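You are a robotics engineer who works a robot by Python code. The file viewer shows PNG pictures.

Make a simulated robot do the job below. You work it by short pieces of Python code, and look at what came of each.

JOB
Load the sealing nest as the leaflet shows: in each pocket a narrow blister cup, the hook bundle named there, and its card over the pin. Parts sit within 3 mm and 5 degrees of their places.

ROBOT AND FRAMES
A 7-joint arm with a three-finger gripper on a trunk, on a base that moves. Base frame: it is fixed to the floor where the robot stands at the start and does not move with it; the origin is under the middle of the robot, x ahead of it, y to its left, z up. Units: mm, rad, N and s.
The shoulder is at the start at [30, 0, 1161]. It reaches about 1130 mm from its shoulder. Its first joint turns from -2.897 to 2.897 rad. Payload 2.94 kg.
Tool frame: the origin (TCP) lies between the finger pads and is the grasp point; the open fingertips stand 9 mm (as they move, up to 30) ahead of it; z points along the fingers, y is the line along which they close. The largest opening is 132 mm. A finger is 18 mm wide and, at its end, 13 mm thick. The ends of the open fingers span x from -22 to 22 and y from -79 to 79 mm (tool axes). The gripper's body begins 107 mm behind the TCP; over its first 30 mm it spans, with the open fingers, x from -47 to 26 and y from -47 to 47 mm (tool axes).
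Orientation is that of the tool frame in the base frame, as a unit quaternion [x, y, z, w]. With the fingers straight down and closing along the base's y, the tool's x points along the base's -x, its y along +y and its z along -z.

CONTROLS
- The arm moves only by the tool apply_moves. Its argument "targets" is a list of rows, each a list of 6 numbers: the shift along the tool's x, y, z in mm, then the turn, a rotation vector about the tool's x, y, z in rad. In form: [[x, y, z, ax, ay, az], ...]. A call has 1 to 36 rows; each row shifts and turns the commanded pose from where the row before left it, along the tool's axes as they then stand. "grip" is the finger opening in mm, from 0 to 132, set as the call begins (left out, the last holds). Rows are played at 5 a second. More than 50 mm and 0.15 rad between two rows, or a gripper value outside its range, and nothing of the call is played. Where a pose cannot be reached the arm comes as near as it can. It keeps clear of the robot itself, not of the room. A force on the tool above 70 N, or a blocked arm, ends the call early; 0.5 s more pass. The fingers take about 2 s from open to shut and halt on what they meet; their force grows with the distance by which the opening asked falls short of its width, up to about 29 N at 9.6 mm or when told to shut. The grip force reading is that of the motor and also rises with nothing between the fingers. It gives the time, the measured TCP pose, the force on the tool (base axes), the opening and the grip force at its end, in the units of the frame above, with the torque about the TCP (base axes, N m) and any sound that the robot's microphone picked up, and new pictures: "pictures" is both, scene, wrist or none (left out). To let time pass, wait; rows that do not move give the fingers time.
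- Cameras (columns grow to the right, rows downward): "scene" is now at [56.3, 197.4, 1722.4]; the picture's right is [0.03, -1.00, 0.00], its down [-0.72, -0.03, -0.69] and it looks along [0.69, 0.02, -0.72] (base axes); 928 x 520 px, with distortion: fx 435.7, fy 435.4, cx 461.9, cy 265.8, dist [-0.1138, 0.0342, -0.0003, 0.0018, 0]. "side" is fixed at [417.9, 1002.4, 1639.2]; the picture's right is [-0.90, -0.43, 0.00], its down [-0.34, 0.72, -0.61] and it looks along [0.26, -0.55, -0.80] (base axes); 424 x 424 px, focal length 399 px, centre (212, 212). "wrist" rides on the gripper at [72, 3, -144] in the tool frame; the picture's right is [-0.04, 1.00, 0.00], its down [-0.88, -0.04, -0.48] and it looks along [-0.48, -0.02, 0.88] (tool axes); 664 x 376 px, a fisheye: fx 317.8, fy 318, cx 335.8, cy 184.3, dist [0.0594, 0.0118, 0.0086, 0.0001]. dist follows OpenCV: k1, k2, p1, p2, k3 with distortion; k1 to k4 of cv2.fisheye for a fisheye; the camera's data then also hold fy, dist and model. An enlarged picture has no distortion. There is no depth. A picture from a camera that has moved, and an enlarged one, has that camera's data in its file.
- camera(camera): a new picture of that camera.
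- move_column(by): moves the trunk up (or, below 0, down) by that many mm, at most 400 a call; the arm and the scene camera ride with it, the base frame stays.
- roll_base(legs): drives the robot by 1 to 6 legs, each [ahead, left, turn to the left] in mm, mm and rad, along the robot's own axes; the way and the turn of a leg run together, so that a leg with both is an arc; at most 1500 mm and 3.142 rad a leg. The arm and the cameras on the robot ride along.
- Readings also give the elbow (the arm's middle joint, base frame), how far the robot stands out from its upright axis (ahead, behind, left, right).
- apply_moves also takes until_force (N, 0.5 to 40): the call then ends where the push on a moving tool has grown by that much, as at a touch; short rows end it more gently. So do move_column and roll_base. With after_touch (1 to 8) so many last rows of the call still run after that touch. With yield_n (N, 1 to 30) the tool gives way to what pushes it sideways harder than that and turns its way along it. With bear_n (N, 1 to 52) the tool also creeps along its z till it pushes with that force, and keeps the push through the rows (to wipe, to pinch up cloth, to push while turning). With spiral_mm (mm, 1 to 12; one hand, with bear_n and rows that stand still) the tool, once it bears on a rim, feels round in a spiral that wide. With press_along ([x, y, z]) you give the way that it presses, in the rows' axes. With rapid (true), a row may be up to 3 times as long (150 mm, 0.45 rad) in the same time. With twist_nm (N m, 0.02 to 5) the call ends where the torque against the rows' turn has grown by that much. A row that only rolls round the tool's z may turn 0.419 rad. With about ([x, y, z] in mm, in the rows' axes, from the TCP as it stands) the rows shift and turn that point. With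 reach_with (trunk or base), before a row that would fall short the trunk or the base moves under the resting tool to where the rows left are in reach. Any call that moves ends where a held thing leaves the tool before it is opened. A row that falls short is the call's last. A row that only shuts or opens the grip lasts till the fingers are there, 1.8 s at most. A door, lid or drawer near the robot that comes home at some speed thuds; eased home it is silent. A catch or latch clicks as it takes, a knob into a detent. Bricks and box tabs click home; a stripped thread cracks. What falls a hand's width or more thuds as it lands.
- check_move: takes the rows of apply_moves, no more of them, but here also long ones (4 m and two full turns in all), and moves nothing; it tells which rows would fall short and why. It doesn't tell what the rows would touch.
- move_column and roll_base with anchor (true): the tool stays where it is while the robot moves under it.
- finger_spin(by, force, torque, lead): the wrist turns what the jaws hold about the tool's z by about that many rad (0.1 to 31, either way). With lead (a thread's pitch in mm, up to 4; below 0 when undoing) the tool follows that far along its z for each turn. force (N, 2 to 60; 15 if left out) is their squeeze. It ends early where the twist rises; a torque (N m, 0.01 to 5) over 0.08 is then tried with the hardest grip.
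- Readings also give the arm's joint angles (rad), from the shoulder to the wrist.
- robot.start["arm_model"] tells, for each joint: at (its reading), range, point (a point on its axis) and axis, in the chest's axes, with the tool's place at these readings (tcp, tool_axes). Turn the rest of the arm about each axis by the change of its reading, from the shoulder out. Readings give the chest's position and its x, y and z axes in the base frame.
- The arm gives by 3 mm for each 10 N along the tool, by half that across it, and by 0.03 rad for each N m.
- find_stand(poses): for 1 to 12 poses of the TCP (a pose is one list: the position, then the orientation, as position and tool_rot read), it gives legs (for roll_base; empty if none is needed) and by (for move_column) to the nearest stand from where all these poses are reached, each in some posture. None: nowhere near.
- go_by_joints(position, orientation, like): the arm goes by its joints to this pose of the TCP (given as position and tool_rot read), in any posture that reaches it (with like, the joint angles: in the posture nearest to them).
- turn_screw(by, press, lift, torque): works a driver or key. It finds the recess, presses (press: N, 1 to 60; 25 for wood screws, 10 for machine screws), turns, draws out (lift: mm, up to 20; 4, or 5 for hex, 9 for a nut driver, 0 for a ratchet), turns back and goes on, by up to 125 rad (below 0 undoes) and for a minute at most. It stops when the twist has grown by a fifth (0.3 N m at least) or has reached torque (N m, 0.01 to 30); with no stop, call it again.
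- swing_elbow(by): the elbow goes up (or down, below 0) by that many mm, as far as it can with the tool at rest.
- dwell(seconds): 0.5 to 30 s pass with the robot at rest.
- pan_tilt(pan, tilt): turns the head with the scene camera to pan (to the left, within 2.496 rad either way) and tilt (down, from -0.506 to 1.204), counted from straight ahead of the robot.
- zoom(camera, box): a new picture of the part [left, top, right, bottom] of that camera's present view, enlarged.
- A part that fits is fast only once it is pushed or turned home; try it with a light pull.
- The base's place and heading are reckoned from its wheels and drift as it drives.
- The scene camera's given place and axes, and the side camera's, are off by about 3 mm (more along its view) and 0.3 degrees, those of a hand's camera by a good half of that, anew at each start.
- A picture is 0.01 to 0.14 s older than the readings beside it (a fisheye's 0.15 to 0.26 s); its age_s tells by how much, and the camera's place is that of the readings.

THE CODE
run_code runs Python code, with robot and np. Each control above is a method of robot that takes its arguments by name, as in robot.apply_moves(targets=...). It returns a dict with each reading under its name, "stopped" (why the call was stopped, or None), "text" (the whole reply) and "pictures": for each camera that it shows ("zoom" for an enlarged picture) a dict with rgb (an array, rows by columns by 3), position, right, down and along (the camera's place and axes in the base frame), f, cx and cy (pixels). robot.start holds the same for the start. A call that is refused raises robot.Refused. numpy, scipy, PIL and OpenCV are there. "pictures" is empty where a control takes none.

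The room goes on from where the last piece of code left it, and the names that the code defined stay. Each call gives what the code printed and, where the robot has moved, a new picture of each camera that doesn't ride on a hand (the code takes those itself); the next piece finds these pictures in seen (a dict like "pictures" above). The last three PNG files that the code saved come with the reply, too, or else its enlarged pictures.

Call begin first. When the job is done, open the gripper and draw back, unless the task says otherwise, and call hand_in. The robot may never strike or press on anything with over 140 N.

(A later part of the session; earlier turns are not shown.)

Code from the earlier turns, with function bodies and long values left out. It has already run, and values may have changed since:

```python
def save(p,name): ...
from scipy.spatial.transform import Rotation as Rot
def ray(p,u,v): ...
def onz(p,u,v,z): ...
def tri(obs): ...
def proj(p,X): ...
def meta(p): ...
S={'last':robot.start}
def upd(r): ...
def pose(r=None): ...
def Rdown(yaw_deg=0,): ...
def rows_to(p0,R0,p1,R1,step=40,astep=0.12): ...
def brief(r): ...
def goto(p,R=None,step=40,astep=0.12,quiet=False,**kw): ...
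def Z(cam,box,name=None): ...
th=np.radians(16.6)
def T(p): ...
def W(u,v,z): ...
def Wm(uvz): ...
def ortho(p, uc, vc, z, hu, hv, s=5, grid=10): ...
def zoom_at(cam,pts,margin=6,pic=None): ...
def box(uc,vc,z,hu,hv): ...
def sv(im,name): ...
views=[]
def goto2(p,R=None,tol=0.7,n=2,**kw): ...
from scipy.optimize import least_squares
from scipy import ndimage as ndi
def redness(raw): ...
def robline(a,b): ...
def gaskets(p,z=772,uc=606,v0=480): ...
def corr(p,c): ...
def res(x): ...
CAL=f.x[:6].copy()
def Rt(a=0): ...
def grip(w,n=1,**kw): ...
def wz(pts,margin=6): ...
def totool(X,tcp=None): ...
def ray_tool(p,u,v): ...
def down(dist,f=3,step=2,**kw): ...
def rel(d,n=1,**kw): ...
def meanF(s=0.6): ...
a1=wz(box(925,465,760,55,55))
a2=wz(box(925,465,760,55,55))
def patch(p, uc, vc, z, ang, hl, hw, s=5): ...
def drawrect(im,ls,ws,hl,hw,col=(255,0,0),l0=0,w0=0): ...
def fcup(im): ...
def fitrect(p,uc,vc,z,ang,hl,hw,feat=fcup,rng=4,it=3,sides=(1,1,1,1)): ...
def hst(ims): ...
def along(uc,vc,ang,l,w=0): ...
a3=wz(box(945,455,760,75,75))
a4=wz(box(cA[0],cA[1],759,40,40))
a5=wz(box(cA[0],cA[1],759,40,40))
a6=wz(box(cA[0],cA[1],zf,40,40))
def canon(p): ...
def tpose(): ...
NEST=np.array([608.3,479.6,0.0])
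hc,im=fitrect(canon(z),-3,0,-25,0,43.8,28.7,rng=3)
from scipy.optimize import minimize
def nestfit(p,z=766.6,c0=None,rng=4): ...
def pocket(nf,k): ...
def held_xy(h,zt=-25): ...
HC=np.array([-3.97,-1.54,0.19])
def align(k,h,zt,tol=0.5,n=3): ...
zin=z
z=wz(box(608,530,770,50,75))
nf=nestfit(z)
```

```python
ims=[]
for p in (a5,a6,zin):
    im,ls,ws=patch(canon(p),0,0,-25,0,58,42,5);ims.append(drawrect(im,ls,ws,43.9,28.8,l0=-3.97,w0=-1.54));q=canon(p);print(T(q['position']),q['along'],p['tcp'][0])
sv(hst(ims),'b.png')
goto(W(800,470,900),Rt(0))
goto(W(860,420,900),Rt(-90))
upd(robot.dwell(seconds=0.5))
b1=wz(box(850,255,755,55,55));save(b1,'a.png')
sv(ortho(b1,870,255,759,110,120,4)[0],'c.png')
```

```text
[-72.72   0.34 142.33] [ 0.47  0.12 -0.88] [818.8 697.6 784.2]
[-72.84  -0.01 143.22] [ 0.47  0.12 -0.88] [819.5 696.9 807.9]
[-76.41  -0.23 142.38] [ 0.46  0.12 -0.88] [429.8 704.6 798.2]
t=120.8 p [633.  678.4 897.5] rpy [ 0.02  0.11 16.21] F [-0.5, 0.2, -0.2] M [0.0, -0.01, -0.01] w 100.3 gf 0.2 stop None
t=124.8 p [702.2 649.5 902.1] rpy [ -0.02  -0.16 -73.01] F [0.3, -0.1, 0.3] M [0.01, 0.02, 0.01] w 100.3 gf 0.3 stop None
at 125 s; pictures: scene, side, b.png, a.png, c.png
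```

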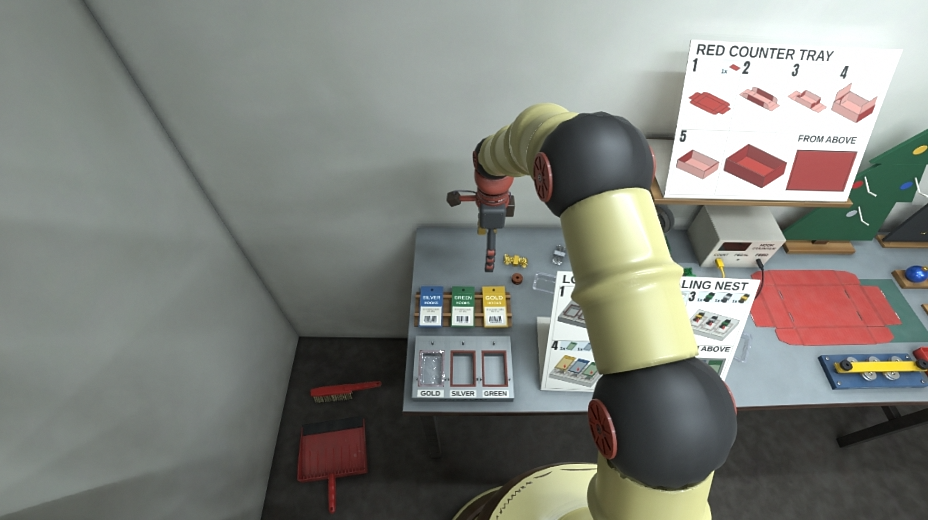

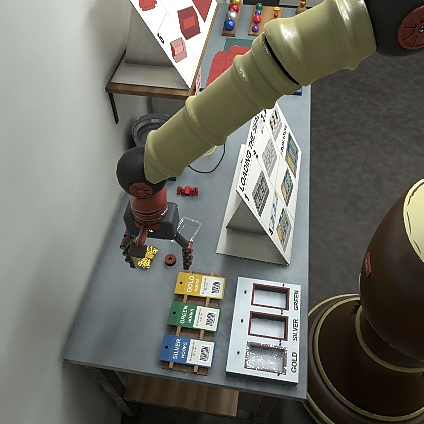

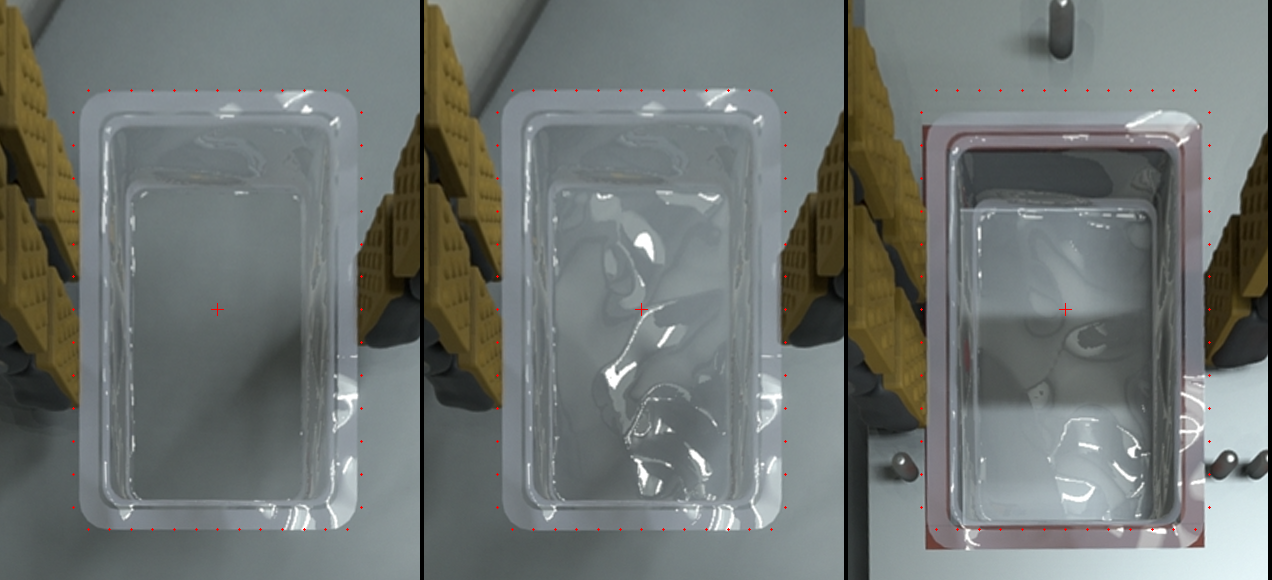

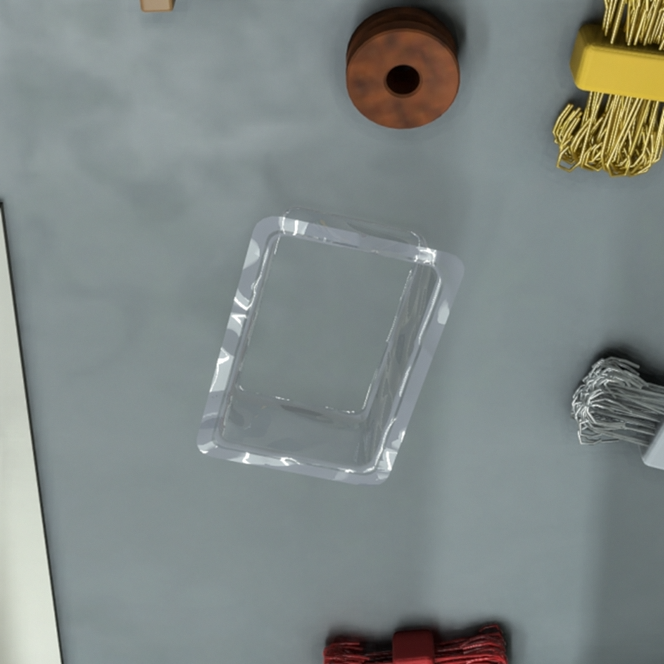

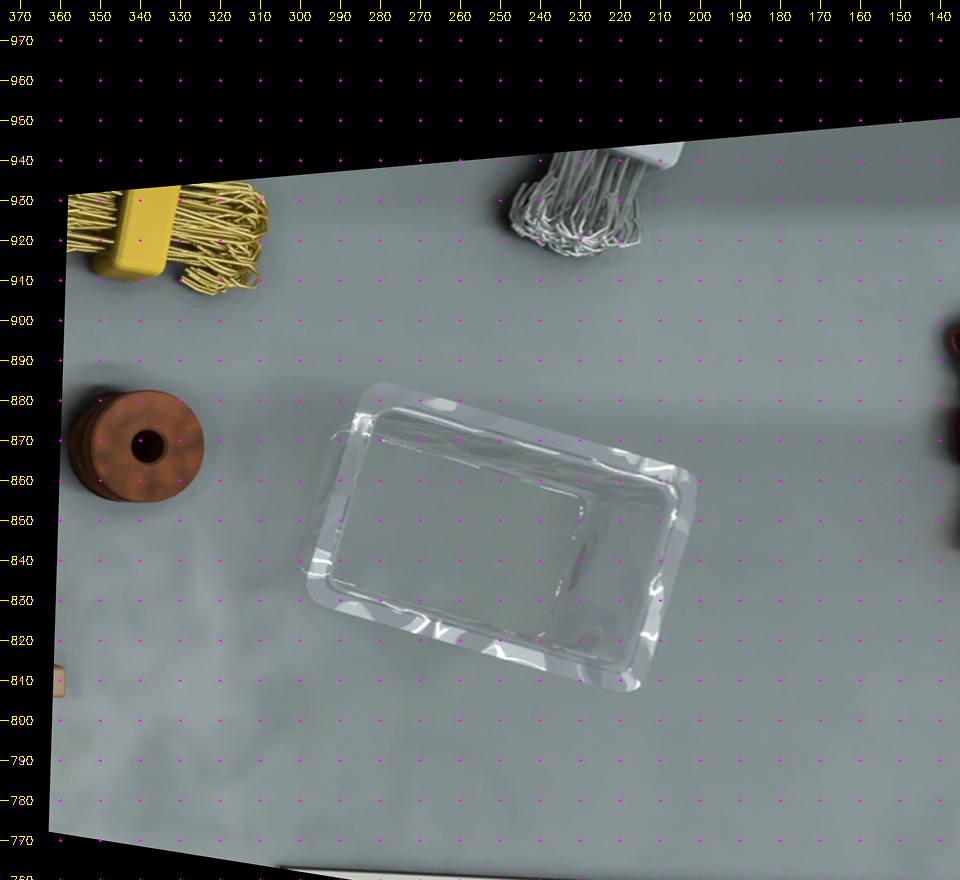

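```python
for p in views+[a1,a2,a3,a4,a5,a6,zin,z,b1]:
    t,R=p['tcp'];print(R.inv().apply(p['position']-t),np.round(R.inv().apply(p['along'])*1000),np.round(R.inv().apply(p['right'])*1000))
r=robot.camera(camera='wrist');print(r.keys());print(r['text'],meta(r['pictures']['wrist']),pose()[0])
```

```text
[  74.69    2.41 -142.47] [-475.  -20.  879.] [-43. 999.  -1.]
[  73.61    2.67 -143.12] [-475.  -20.  880.] [-43. 999.  -0.]
[  72.26    3.62 -143.68] [-475.  -23.  880.] [-47. 999.   1.]
[  71.22    5.37 -142.67] [-474.  -23.  880.] [-47. 999.   1.]
[  71.38    2.33 -143.61] [-476.  -18.  879.] [-38. 999.  -0.]
[  72.7     2.24 -142.49] [-476.  -17.  880.] [-35. 999.   1.]
[  75.05    2.21 -142.84] [-476.  -20.  879.] [-40. 999.   0.]
[  72.58    3.29 -141.93] [-474.  -19.  880.] [-41. 999.  -1.]
[  72.58    3.29 -141.83] [-475.  -19.  880.] [-42. 999.  -1.]
[  74.35    1.47 -143.97] [-475.  -19.  880.] [-43. 999.  -2.]
[  74.16    1.76 -144.25] [-476.  -21.  879.] [-43. 999.   0.]
[  73.2    -1.05 -142.54] [-478.  -12.  878.] [-35. 999.  -6.]
[  73.91   -1.06 -144.53] [-481.  -13.  877.] [-36. 999.  -4.]
[  71.61    0.75 -141.92] [-479.  -14.  878.] [-34. 999.  -2.]
[  71.84    0.99 -142.91] [-481.  -14.  877.] [-37. 999.  -4.]
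[  72.72    0.34 -142.33] [-482.  -18.  876.] [-39. 999.  -1.]
[  72.84   -0.01 -143.22] [-482.  -15.  876.] [-36. 999.  -3.]
[  76.41   -0.23 -142.38] [-481.  -14.  877.] [-36. 999.  -4.]
[  73.98    0.7  -142.29] [-481.  -17.  876.] [-36. 999.  -1.]
[  70.84    0.17 -142.81] [-481.  -13.  877.] [-36. 999.  -6.]
dict_keys(['stopped', 'text', 'taken', 'pictures'])
taken {'position': array([ 684.2,  718.5, 1045.3]), 'right': array([ 0.97,  0.25, -0.  ]), 'down': array([ 0.22, -0.85,  0.48]), 'along': array([ 0.12, -0.46, -0.88]), 'f': 317.8, 'cx': 335.8, 'cy': 184.3, 'fy': 318.0, 'dist': array([0.06, 0.01, 0.01, 0.  ]), 'model': 'fisheye', 'age_s': 0.177} [702.3 649.7 902.1]
at 125 s; pictures: none, as the robot has not moved
```

```python
allv=[corr(p,CAL) for p in views]+[a1,a2,a3,a4,a5,a6,zin,z,b1]
CP=np.mean([p['tcp'][1].inv().apply(p['position']-p['tcp'][0]) for p in allv],0)
CR=Rot.concatenate([p['tcp'][1].inv()*Rot.from_matrix(np.stack([p['right'],p['down'],p['along']],1)) for p in allv]).mean()
print(CP,CR.as_matrix().T)
def rig(p):
    t,R=p['tcp'];q=dict(p);q['position']=t+R.apply(CP);q['right'],q['down'],q['along']=(R*CR).as_matrix().T;return q
def wz(pts,margin=6): return rig(zoom_at('wrist',pts,margin))
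for p in (a5,a6,zin):
    print(fitrect(canon(rig(p)),-4,-1.5,-25,0,43.8,28.2,rng=2)[0])
c,im=fitrect(rig(b1),846,250,759,-106,43.5,28.7);print(c);sv(im,'b.png')
# leaflet corners
sc=seen['scene']
print('leaf top left',T(onz(sc,556,270,1000)),'back foot',T(onz(sc,537,318,740)),T(onz(b1,2,203,740)),T(onz(b1,62,660,740)))
print(S['last']['elbow'],T(S['last']['elbow']))
```

```text
[  73.27    0.27 -142.52] [[-0.04  1.   -0.  ]
 [-0.88 -0.03 -0.48]
 [-0.48 -0.01  0.88]]
[-4.95 -1.03  0.15 87.75 55.63]
[-4.96 -1.02  0.2  87.67 55.58]
[-4.91 -0.97  0.15 87.63 55.55]
[ 845.31  252.02 -106.11   88.36   58.28]
leaf top left [ 725.64  298.01 1000.  ] back foot [758.28 295.5  740.  ] [757.12 292.02 740.  ] [747.9  100.57 740.  ]
[409.0, 494.0, 1429.8] [ 533.08  356.56 1429.8 ]
at 125 s; pictures: b.png
```

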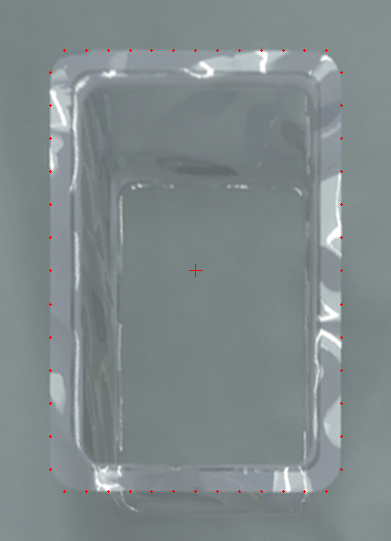

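```python
cB=c[:3].copy()
def hover_cup(cB,zh=815,off=3,z0=759):
    u,v=along(*cB,off,1.0)
    goto2(W(u,v,zh),Rt(cB[2]),step=20,n=1)
    upd(robot.dwell(seconds=0.5))
    a=wz(box(cB[0],cB[1],z0,40,40))
    c,im=fitrect(a,cB[0],cB[1],z0,cB[2],43.8,28.9);print(c);sv(hst([a['rgb'],im]),'a.png')
    return c[:3].copy()
grip(74)
goto(W(850,300,880),Rt(-106),step=25)
cB=hover_cup(cB)
```

```text
t=126.2 p [702.4 649.6 902.3] rpy [ -0.05  -0.32 -73.01] F [-0.5, 1.2, 0.5] M [0.03, 0.0, 0.01] w 74.2 gf 0.5 stop None
t=127.9 p [729.5 530.1 878.6] rpy [ -0.16   0.33 -89.19] F [-0.9, -0.1, -0.6] M [0.0, 0.0, -0.01] w 74.2 gf 0.1 stop None
t=130.7 p [739.7 480.9 816.4] rpy [ -0.24   0.08 -89.68] F [0.2, -0.7, -0.4] M [-0.03, 0.0, 0.0] w 74.2 gf 0.1 stop None
[ 845.25  252.69 -106.21   88.12   57.94]
at 131 s; pictures: scene, side, a.png
```

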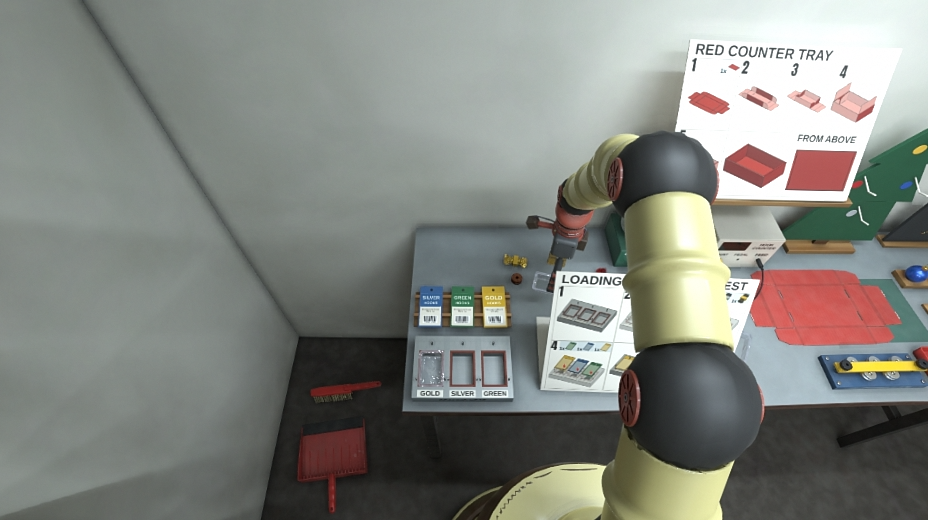

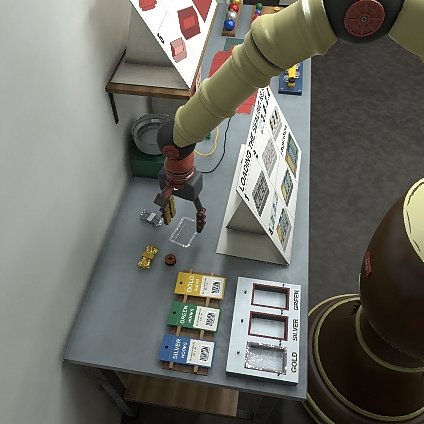

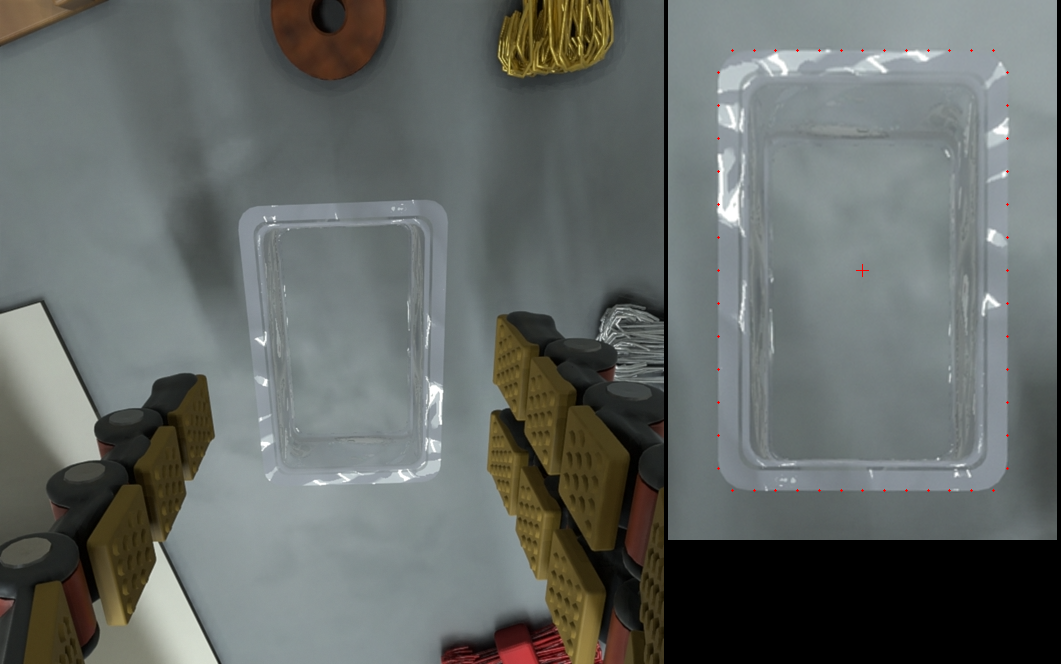

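```python
def pick_cup(cB,off=3,z0=759):
    u,v=along(*cB,off,1.0)
    goto2(W(u,v,z0+25.3),Rt(cB[2]),until_force=5,step=8,n=1,tol=1.2)
    grip(62,2);r=grip(54.3,4)
    r=rel([0,0,30],3);brief(r)
    upd(robot.dwell(seconds=0.5))
    p=T(pose()[0])
    a=wz(box(cB[0],cB[1],p[2]-25,40,40))
    h,im=fitrect(canon(a),-off,-1,-25,0,43.8,28.2,rng=3.5);print('held',h);sv(hst([a['rgb'],im]),'a.png')
    return h[:3]
HC=pick_cup(cB)
assert S['last']['width']>55
goto(W(850,300,870),Rt(-106),step=25)
goto(W(830,470,870),Rt(-70),step=25)
goto(W(612,480,860),Rt(0),step=25)
goto(W(608.3-HC[0],479.6-HC[1],819),Rt(0),step=15)
z=align(0,HC,-25);save(z,'b.png')
```

```text
t=133.7 p [739.6 478.4 783.2] rpy [  0.08   0.24 -89.84] F [-0.9, 0.1, -0.3] M [-0.01, -0.02, 0.03] w 74.2 gf 0.0 stop None
t=134.9 p [739.5 478.9 783.7] rpy [  0.     0.16 -89.84] F [0.0, -0.6, 0.6] M [-0.01, 0.01, 0.04] w 62.7 gf 0.1 stop None
t=136.3 p [739.4 478.7 783.5] rpy [  0.     0.16 -89.84] F [-1.0, -0.7, 1.0] M [0.03, -0.03, 0.04] w 55.5 gf 3.4 stop None
t=137.3 p [738.9 478.8 814.3] rpy [  0.     0.16 -89.84] F [-0.8, -0.4, -0.1] M [-0.03, 0.0, -0.02] w 55.5 gf 3.3 stop None
held [-4.36 -0.96  0.13 87.99 55.67]
t=139.2 p [728.8 530.4 871.8] rpy [  0.     0.16 -89.19] F [0.9, 0.2, 0.9] M [-0.01, -0.05, 0.02] w 55.5 gf 3.1 stop None
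t=141.0 p [661.4 688.6 867.4] rpy [ -0.26  -0.26 -53.33] F [0.5, -0.8, 0.0] M [0.03, 0.01, 0.01] w 55.5 gf 3.0 stop None
t=143.8 p [450.5 634.6 860.7] rpy [ 0.18  0.44 16.68] F [0.3, 0.0, 0.3] M [-0.02, 0.01, 0.01] w 55.5 gf 3.4 stop None
t=144.9 p [449.2 635.1 818.6] rpy [-0.05 -0.34 16.55] F [0.4, 0.1, -0.4] M [0.02, -0.02, 0.0] w 55.5 gf 3.7 stop None
nest [608.08 479.63   0.18  73.11] err [0.03 0.22] ang -0.03 (array([612.26, 480.41, 818.5 ]), array([-0.05, -0.34,  0.08]))
at 145 s; pictures: scene, side, a.png, b.png
```

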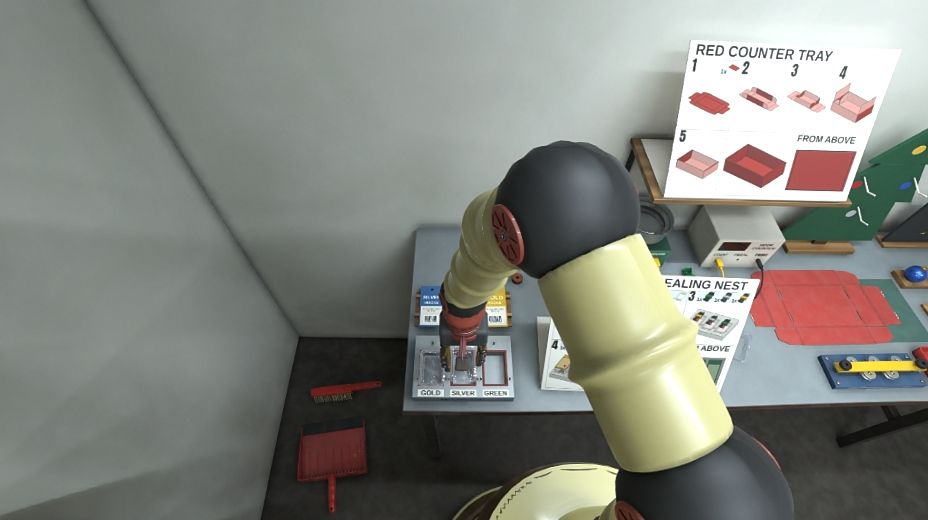

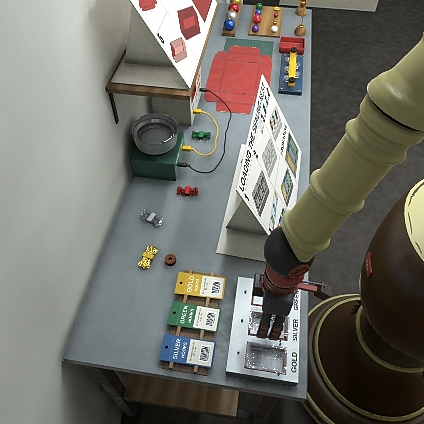

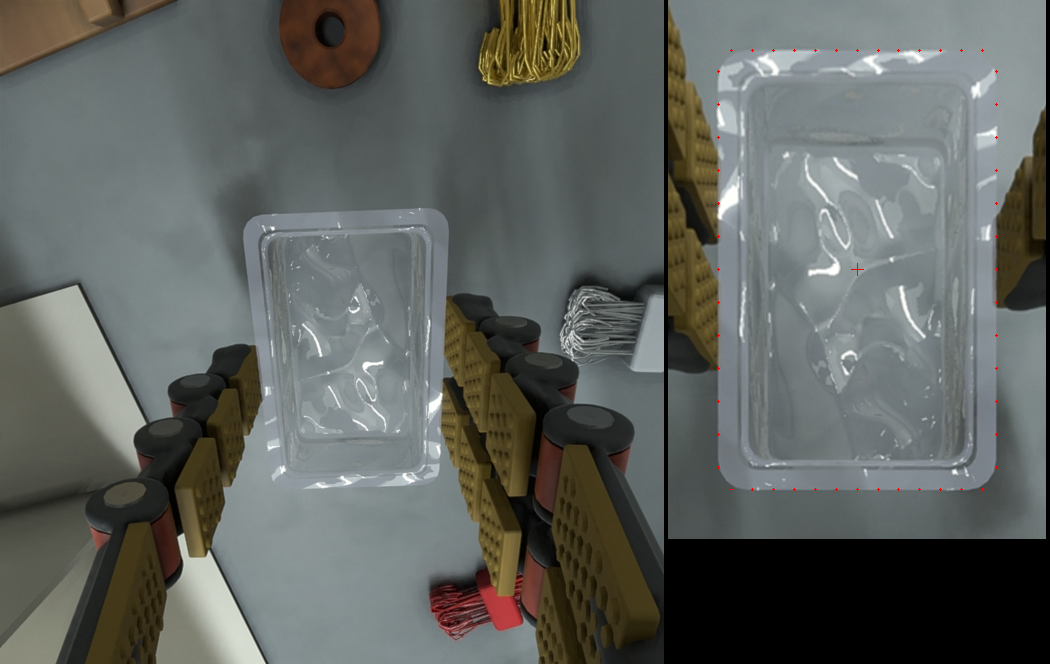

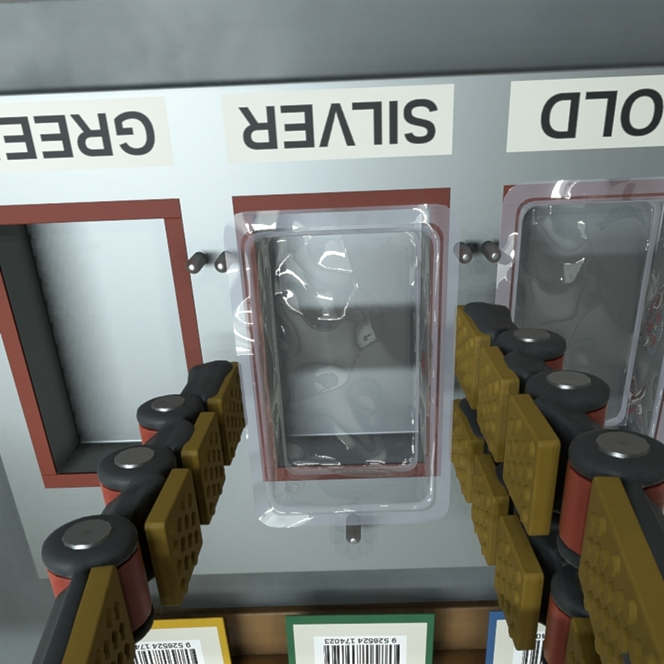

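```python
def put_cup(k,h):
    down(pose()[0][2]-798.6,3,1.5)
    upd(robot.dwell(seconds=0.5))
    z=wz(box(NEST[0],NEST[1]+72*k*0.6,770,48,70));nf=nestfit(z);e=pocket(nf,k)-held_xy(h)[:2];print('err',e,tpose())
    save(z,'a.png')
    assert np.abs(e).max()<2.2 and pose()[0][2]<802
    grip(61,3)
    rel([0,0,60],3)
    grip(110)
    upd(robot.dwell(seconds=0.5))
    z=wz(box(608,480,767,48,104));nf=nestfit(z);print(nf)
    sv(patch(z,nf[0],nf[1],767,nf[2],68,112,5)[0],'b.png')
put_cup(0,HC)
```

```text
t=148.8 p [449.2 635.8 799.3] rpy [-0.05 -0.34 16.68] F [-0.3, 0.0, -0.5] M [0.01, 0.04, -0.02] w 55.5 gf 3.0 stop None
err [0.15 0.18] (array([612.24, 481.04, 799.2 ]), array([-0.05, -0.34,  0.08]))
t=150.4 p [448.9 635.2 799.2] rpy [-0.15 -0.21 16.68] F [0.6, 0.6, -0.1] M [-0.02, -0.01, 0.01] w 60.1 gf 0.1 stop None
t=152.7 p [449.2 635.5 859.5] rpy [ 0.16 -0.49 16.68] F [0.5, 0.2, -0.5] M [0.01, 0.0, -0.03] w 110.2 gf 0.0 stop None
[607.86 480.03   0.18  75.03]
at 153 s; pictures: scene, side, a.png, b.png
```

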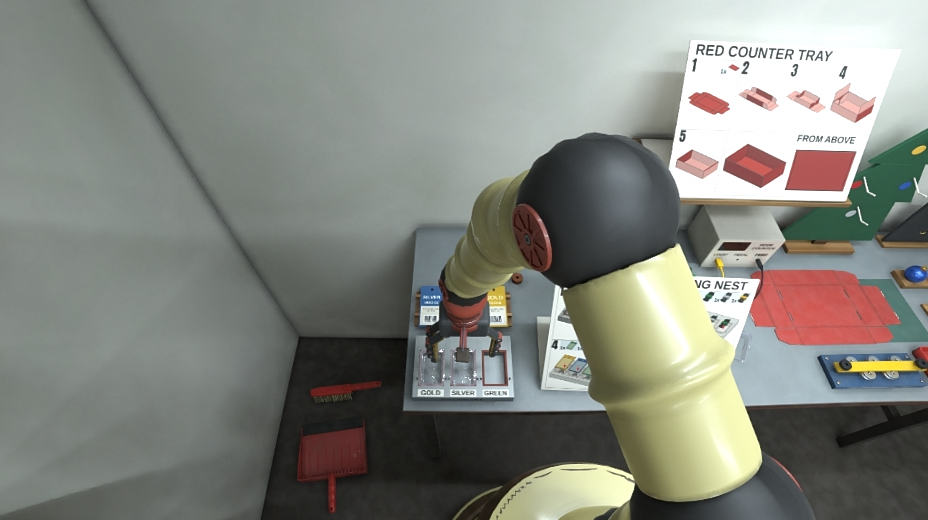

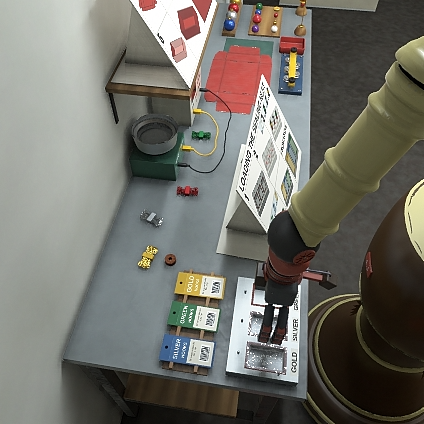

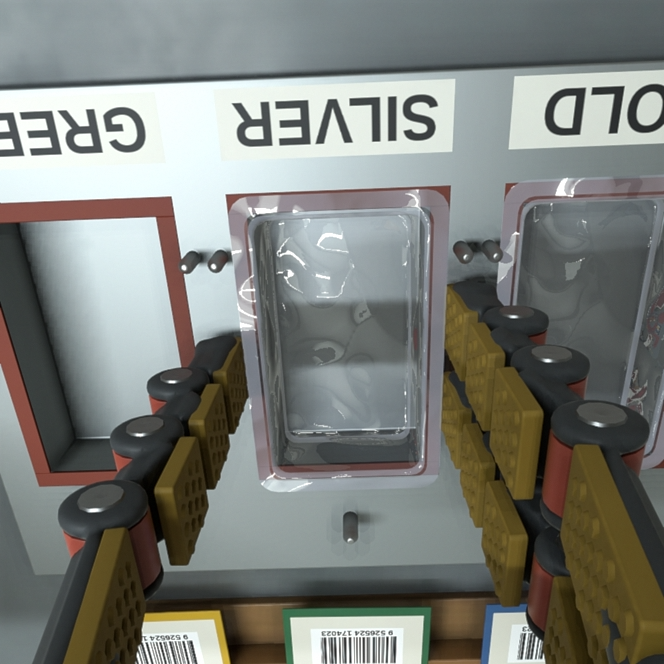

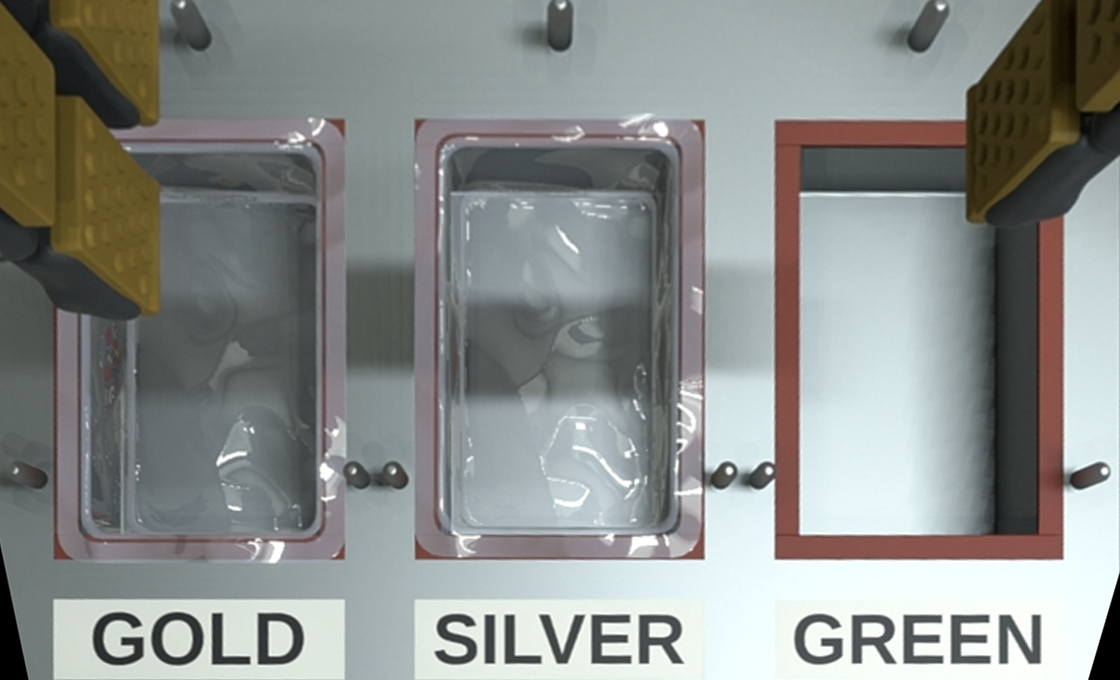

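```python
goto(W(560,480,1090),Rt(0),grip=74)
goto(W(600,-240,1090),Rt(0))
upd(robot.dwell(seconds=0.5))
c1=wz(box(700,-170,760,160,110));save(c1,'a.png')
p=robot.camera(camera='wrist')['pictures']['wrist'];save(p,'w.png')
sv(ortho(c1,740,-180,759,190,130,2.5,20)[0],'c.png')
```

```text
t=154.9 p [ 400.9  621.4 1087.9] rpy [-0.19  0.26 16.68] F [0.0, 0.0, -0.4] M [-0.01, 0.04, -0.03] w 74.1 gf 0.0 stop None
t=159.4 p [ 639.1  -60.2 1092.4] rpy [-0.02 -0.11 16.68] F [0.9, 0.6, 0.9] M [-0.03, -0.01, 0.03] w 74.1 gf 0.0 stop None
at 160 s; pictures: scene, side, a.png, w.png, c.png
```

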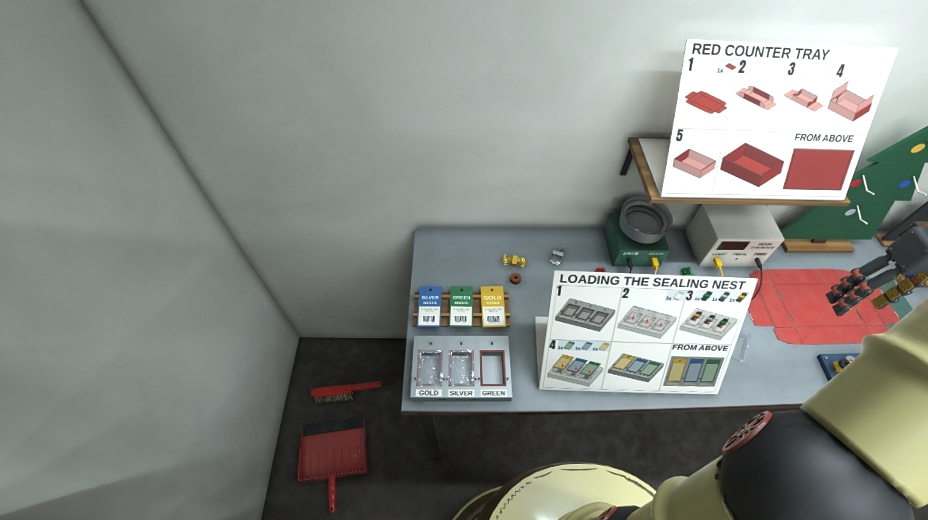

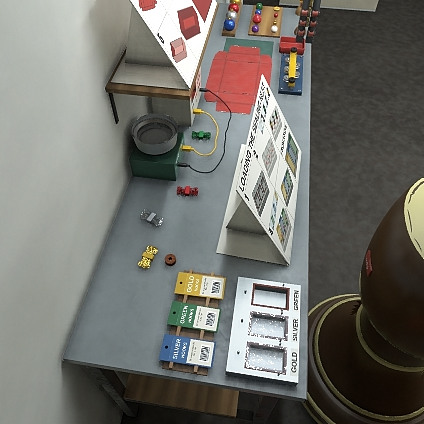

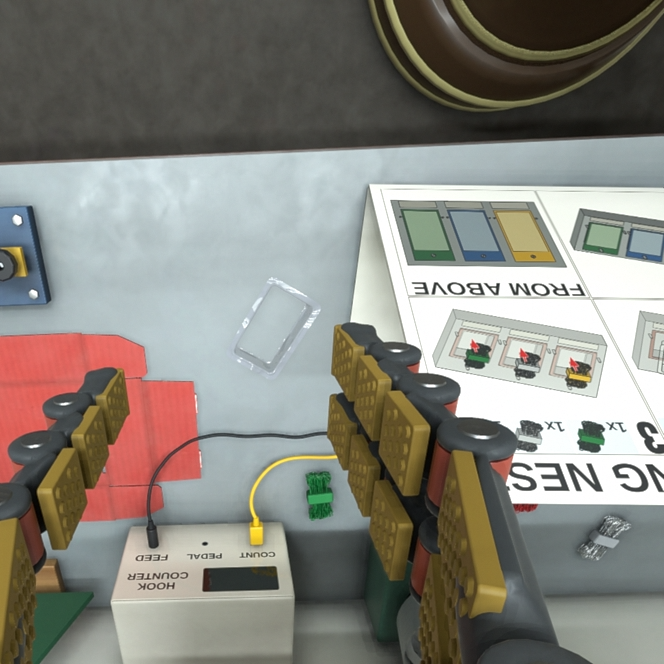

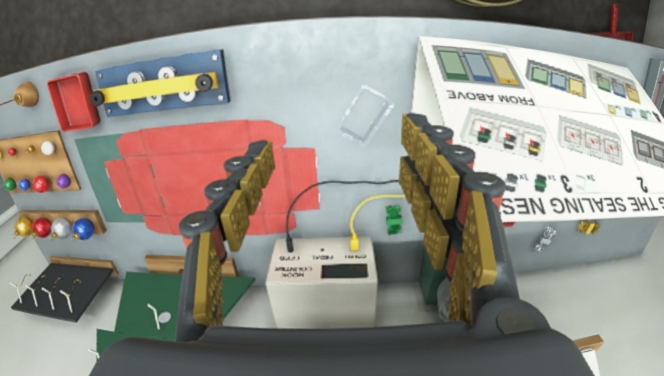

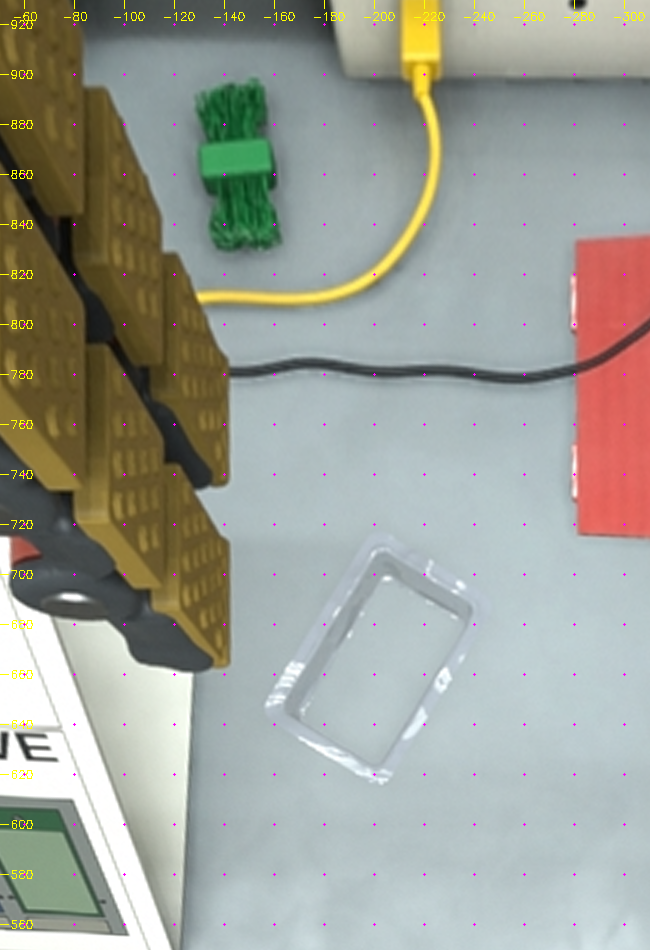

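```python
goto(W(660,-250,1000),Rt(-30))
upd(robot.dwell(seconds=0.5))
c2=rig(zoom_at('wrist',box(680,-150,850,90,90)));save(c2,'a.png')
goto(W(665,-245,870),Rt(-30),step=25)
upd(robot.dwell(seconds=0.5))
c3=wz(box(666,-201,759,55,55))
c,im=fitrect(c3,666,-201,759,-30,43.8,28.9);print(c);sv(hst([c3['rgb'],im]),'b.png')
c4=wz(box(680,-150,800,110,110));save(c4,'c.png')
```

```text
t=162.1 p [704.  -48.3 998.5] rpy [ -0.11  -0.01 -13.67] F [-0.2, -0.2, -0.5] M [0.03, 0.04, 0.03] w 74.1 gf 0.0 stop None
t=164.4 p [707.1 -45.  871.5] rpy [ -0.11  -0.01 -13.67] F [0.2, 0.5, 0.2] M [0.06, 0.01, 0.0] w 74.1 gf 0.1 stop None
[ 665.94 -200.79  -31.51   87.94   58.12]
at 165 s; pictures: scene, side, a.png, b.png, c.png
```

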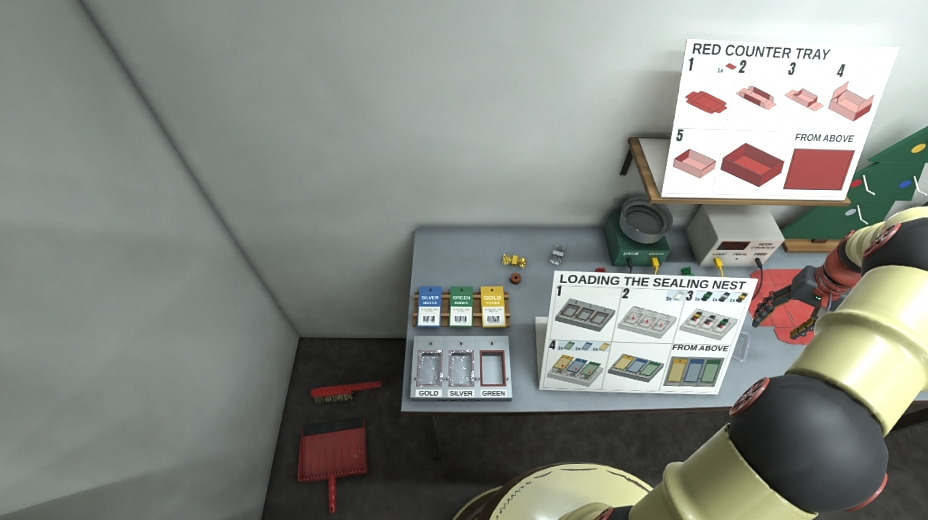

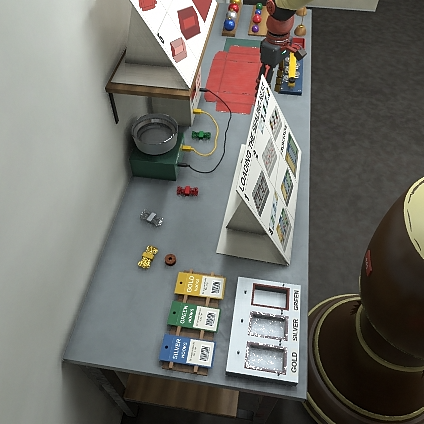

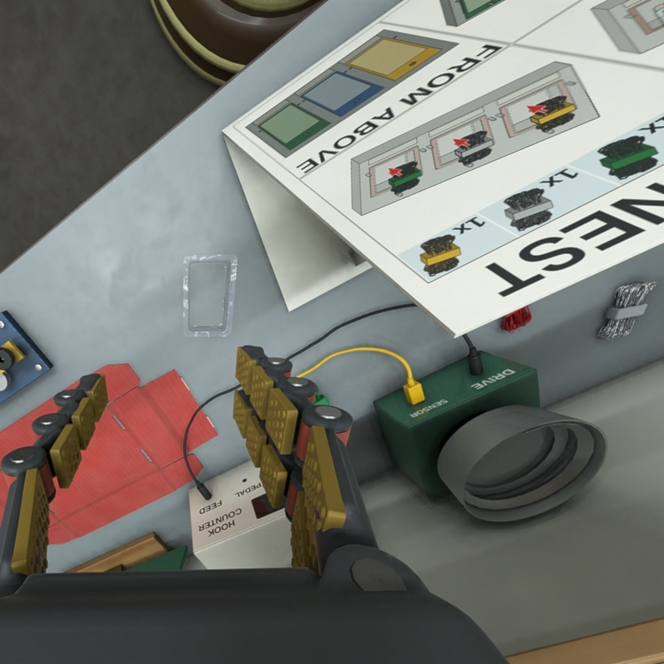

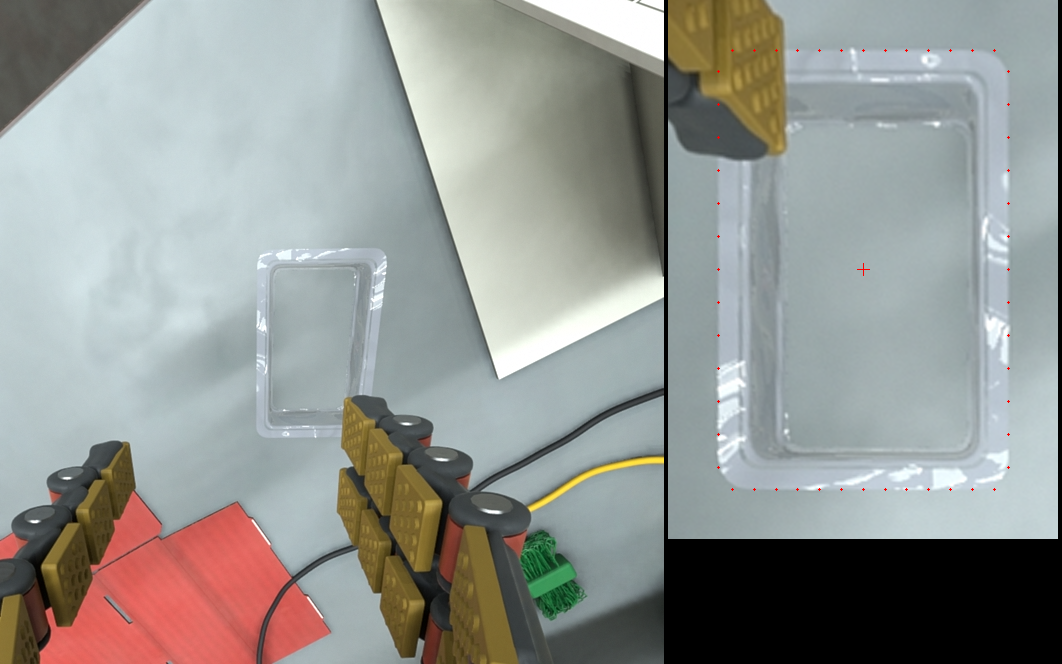

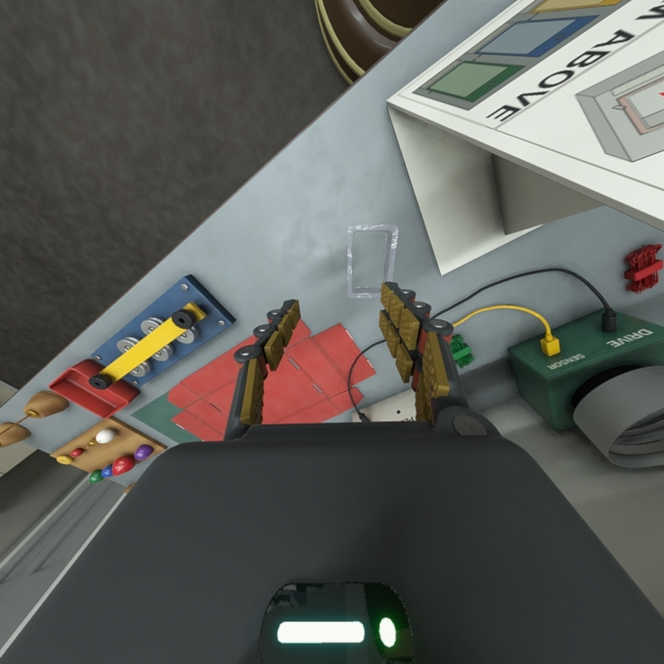

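```python
cC=c[:3].copy()
print('front corner',T(onz(c2,222,130,745)),T(onz(c4,387,100,745)),T(tri([(c2,222,130),(c4,387,100)])[0]))
print('back corner',T(onz(c2,289,311,741)),T(onz(c4,441,275,741)))
print('top corner',T(onz(c2,456,337,1000)),T(tri([(c2,456,337),(seen['scene'],756,279)])[0]),tri([(c2,456,337),(seen['scene'],756,279)])[1])
print('elbow',T(S['last']['elbow']))
```

```text
front corner [ 544.9  -115.41  745.  ] [ 543.45 -116.17  745.  ] [ 544.67 -116.6   747.81]
back corner [ 736.67 -123.71  741.  ] [ 734.89 -125.45  741.  ]
top corner [ 697.22 -121.03 1000.  ] [ 698.95 -120.64 1000.19] [1.5, 1.5]
elbow [ 444.92   15.33 1389.7 ]
at 165 s; pictures: none, as the robot has not moved
```

```python
grip(70)
u,v=along(*cC,3,1)
goto(W(u,v-15,825),Rt(cC[2]),step=15,until_force=4)
goto(W(u,v,815),Rt(cC[2]),step=5,until_force=3)
upd(robot.dwell(seconds=0.5))
a=wz(box(cC[0],cC[1],759,40,40))
c,im=fitrect(a,cC[0],cC[1],759,cC[2],43.8,28.9);print(c);sv(hst([a['rgb'],im]),'a.png')
cC=c[:3].copy()
```

```text
t=166.5 p [707.4 -46.9 872.1] rpy [  0.1    0.13 -13.33] F [0.4, -0.3, 0.1] M [0.01, -0.01, -0.01] w 69.9 gf 0.1 stop None
t=169.2 p [703.  -15.3 823.7] rpy [ -0.23  -0.03 -14.7 ] F [0.0, 0.0, 0.4] M [0.02, 0.0, -0.03] w 69.9 gf 0.0 stop None
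t=170.4 p [698.7  -1.6 816. ] rpy [ -0.24   0.08 -15.29] F [0.3, 0.8, -0.1] M [0.0, -0.01, -0.01] w 69.9 gf 0.0 stop None
[ 666.78 -201.4   -31.65   87.8    57.88]
at 171 s; pictures: scene, side, a.png
```

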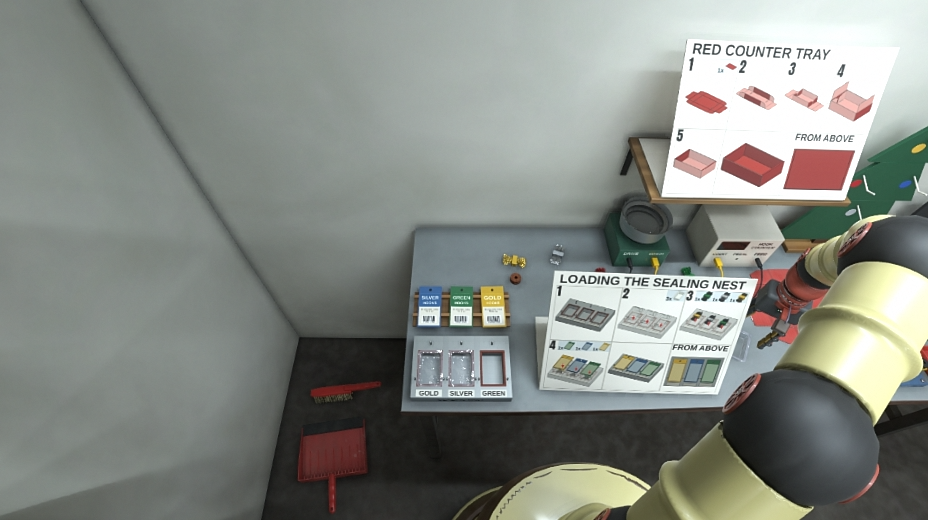

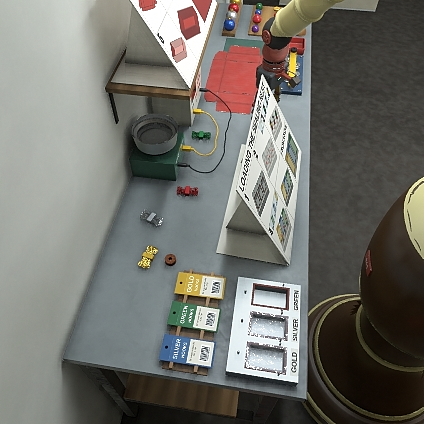

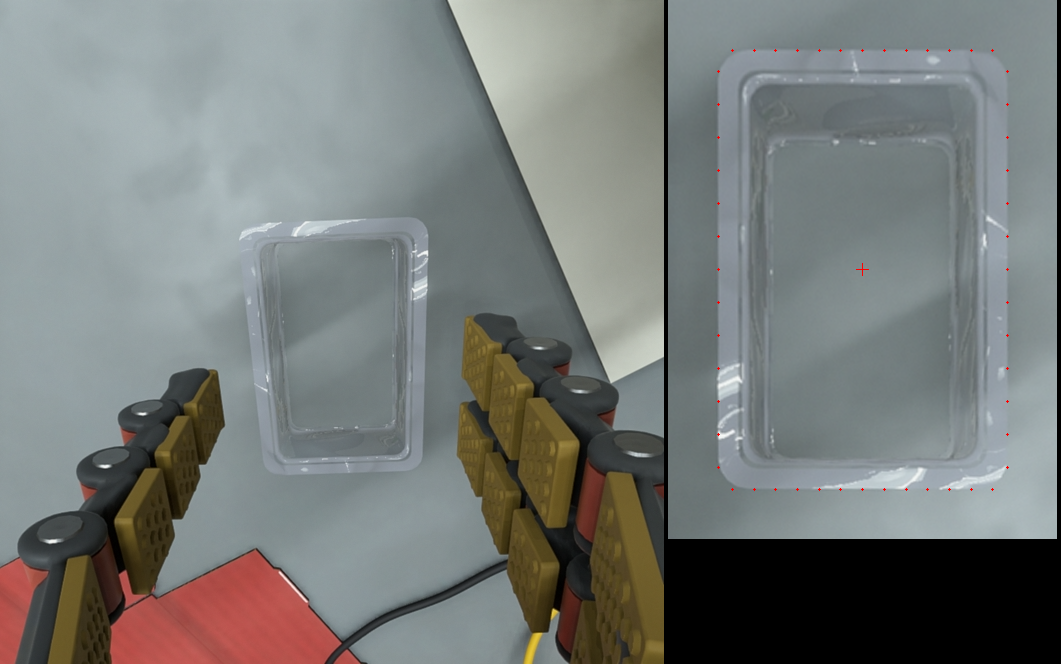

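```python
HC=pick_cup(cC)
assert S['last']['width']>55
goto(W(660,-250,840),Rt(-31),step=20)
goto(W(600,-250,1100),Rt(0),step=30)
goto(W(580,430,1100),Rt(0),step=35)
goto(W(608.3-HC[0],407.6-HC[1]+10,870),Rt(0),step=30)
goto(W(608.3-HC[0],407.6-HC[1],819),Rt(0),step=15)
z=align(-1,HC,-25);save(z,'b.png')
```

```text
t=173.2 p [700.8  -3.3 784.8] rpy [ -0.14   0.21 -14.59] F [-0.6, 0.1, 0.1] M [0.0, 0.04, 0.01] w 69.9 gf 0.0 stop None
t=174.1 p [701.5  -1.5 784.4] rpy [ -0.45  -0.06 -14.7 ] F [-0.2, -0.1, -0.1] M [-0.02, 0.02, 0.02] w 62.0 gf 0.1 stop None
t=175.5 p [701.4  -1.5 784.7] rpy [ -0.47   0.05 -14.7 ] F [0.0, -0.7, 0.4] M [0.03, -0.05, -0.03] w 55.3 gf 3.6 stop None
t=176.6 p [701.3  -2.1 813.9] rpy [ -0.47   0.05 -14.7 ] F [-0.2, -0.2, 0.0] M [0.02, -0.03, -0.01] w 55.3 gf 3.2 stop None
held [-5.31 -0.94 -0.13 87.56 55.47]
t=178.2 p [703.2 -50.8 839.3] rpy [  0.23   0.03 -14.82] F [-0.4, 0.4, 0.8] M [0.02, 0.0, -0.01] w 55.3 gf 3.6 stop None
t=180.5 p [ 645.8  -67.6 1100. ] rpy [-0.15 -0.21 16.8 ] F [0.8, -1.5, 0.4] M [0.03, 0.0, 0.01] w 55.3 gf 3.3 stop None
t=185.8 p [ 431.3  578.3 1100.8] rpy [ 0.1  -0.13 16.68] F [0.3, -0.3, -0.2] M [0.03, 0.01, 0.01] w 55.3 gf 3.5 stop None
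t=187.9 p [467.3 575.5 869.2] rpy [-0.11  0.02 16.68] F [-0.6, -0.2, -0.1] M [0.0, -0.03, 0.04] w 55.3 gf 3.3 stop None
t=189.2 p [472.1 565.  819.5] rpy [ 0.    0.   16.68] F [0.0, -0.1, 0.3] M [0.01, 0.04, -0.01] w 55.3 gf 3.6 stop None
nest [607.27 478.53   0.19  42.29] err [-0.46 -1.41] ang 0.24 (array([613.29, 408.93, 816.8 ]), array([-0.11,  0.02,  0.08]))
nest [608.02 478.06   0.24  48.75] err [0.03 0.21] ang 0.29 (array([613.61, 406.86, 818.2 ]), array([-0.11,  0.02,  0.08]))
at 191 s; pictures: scene, side, a.png, b.png
```

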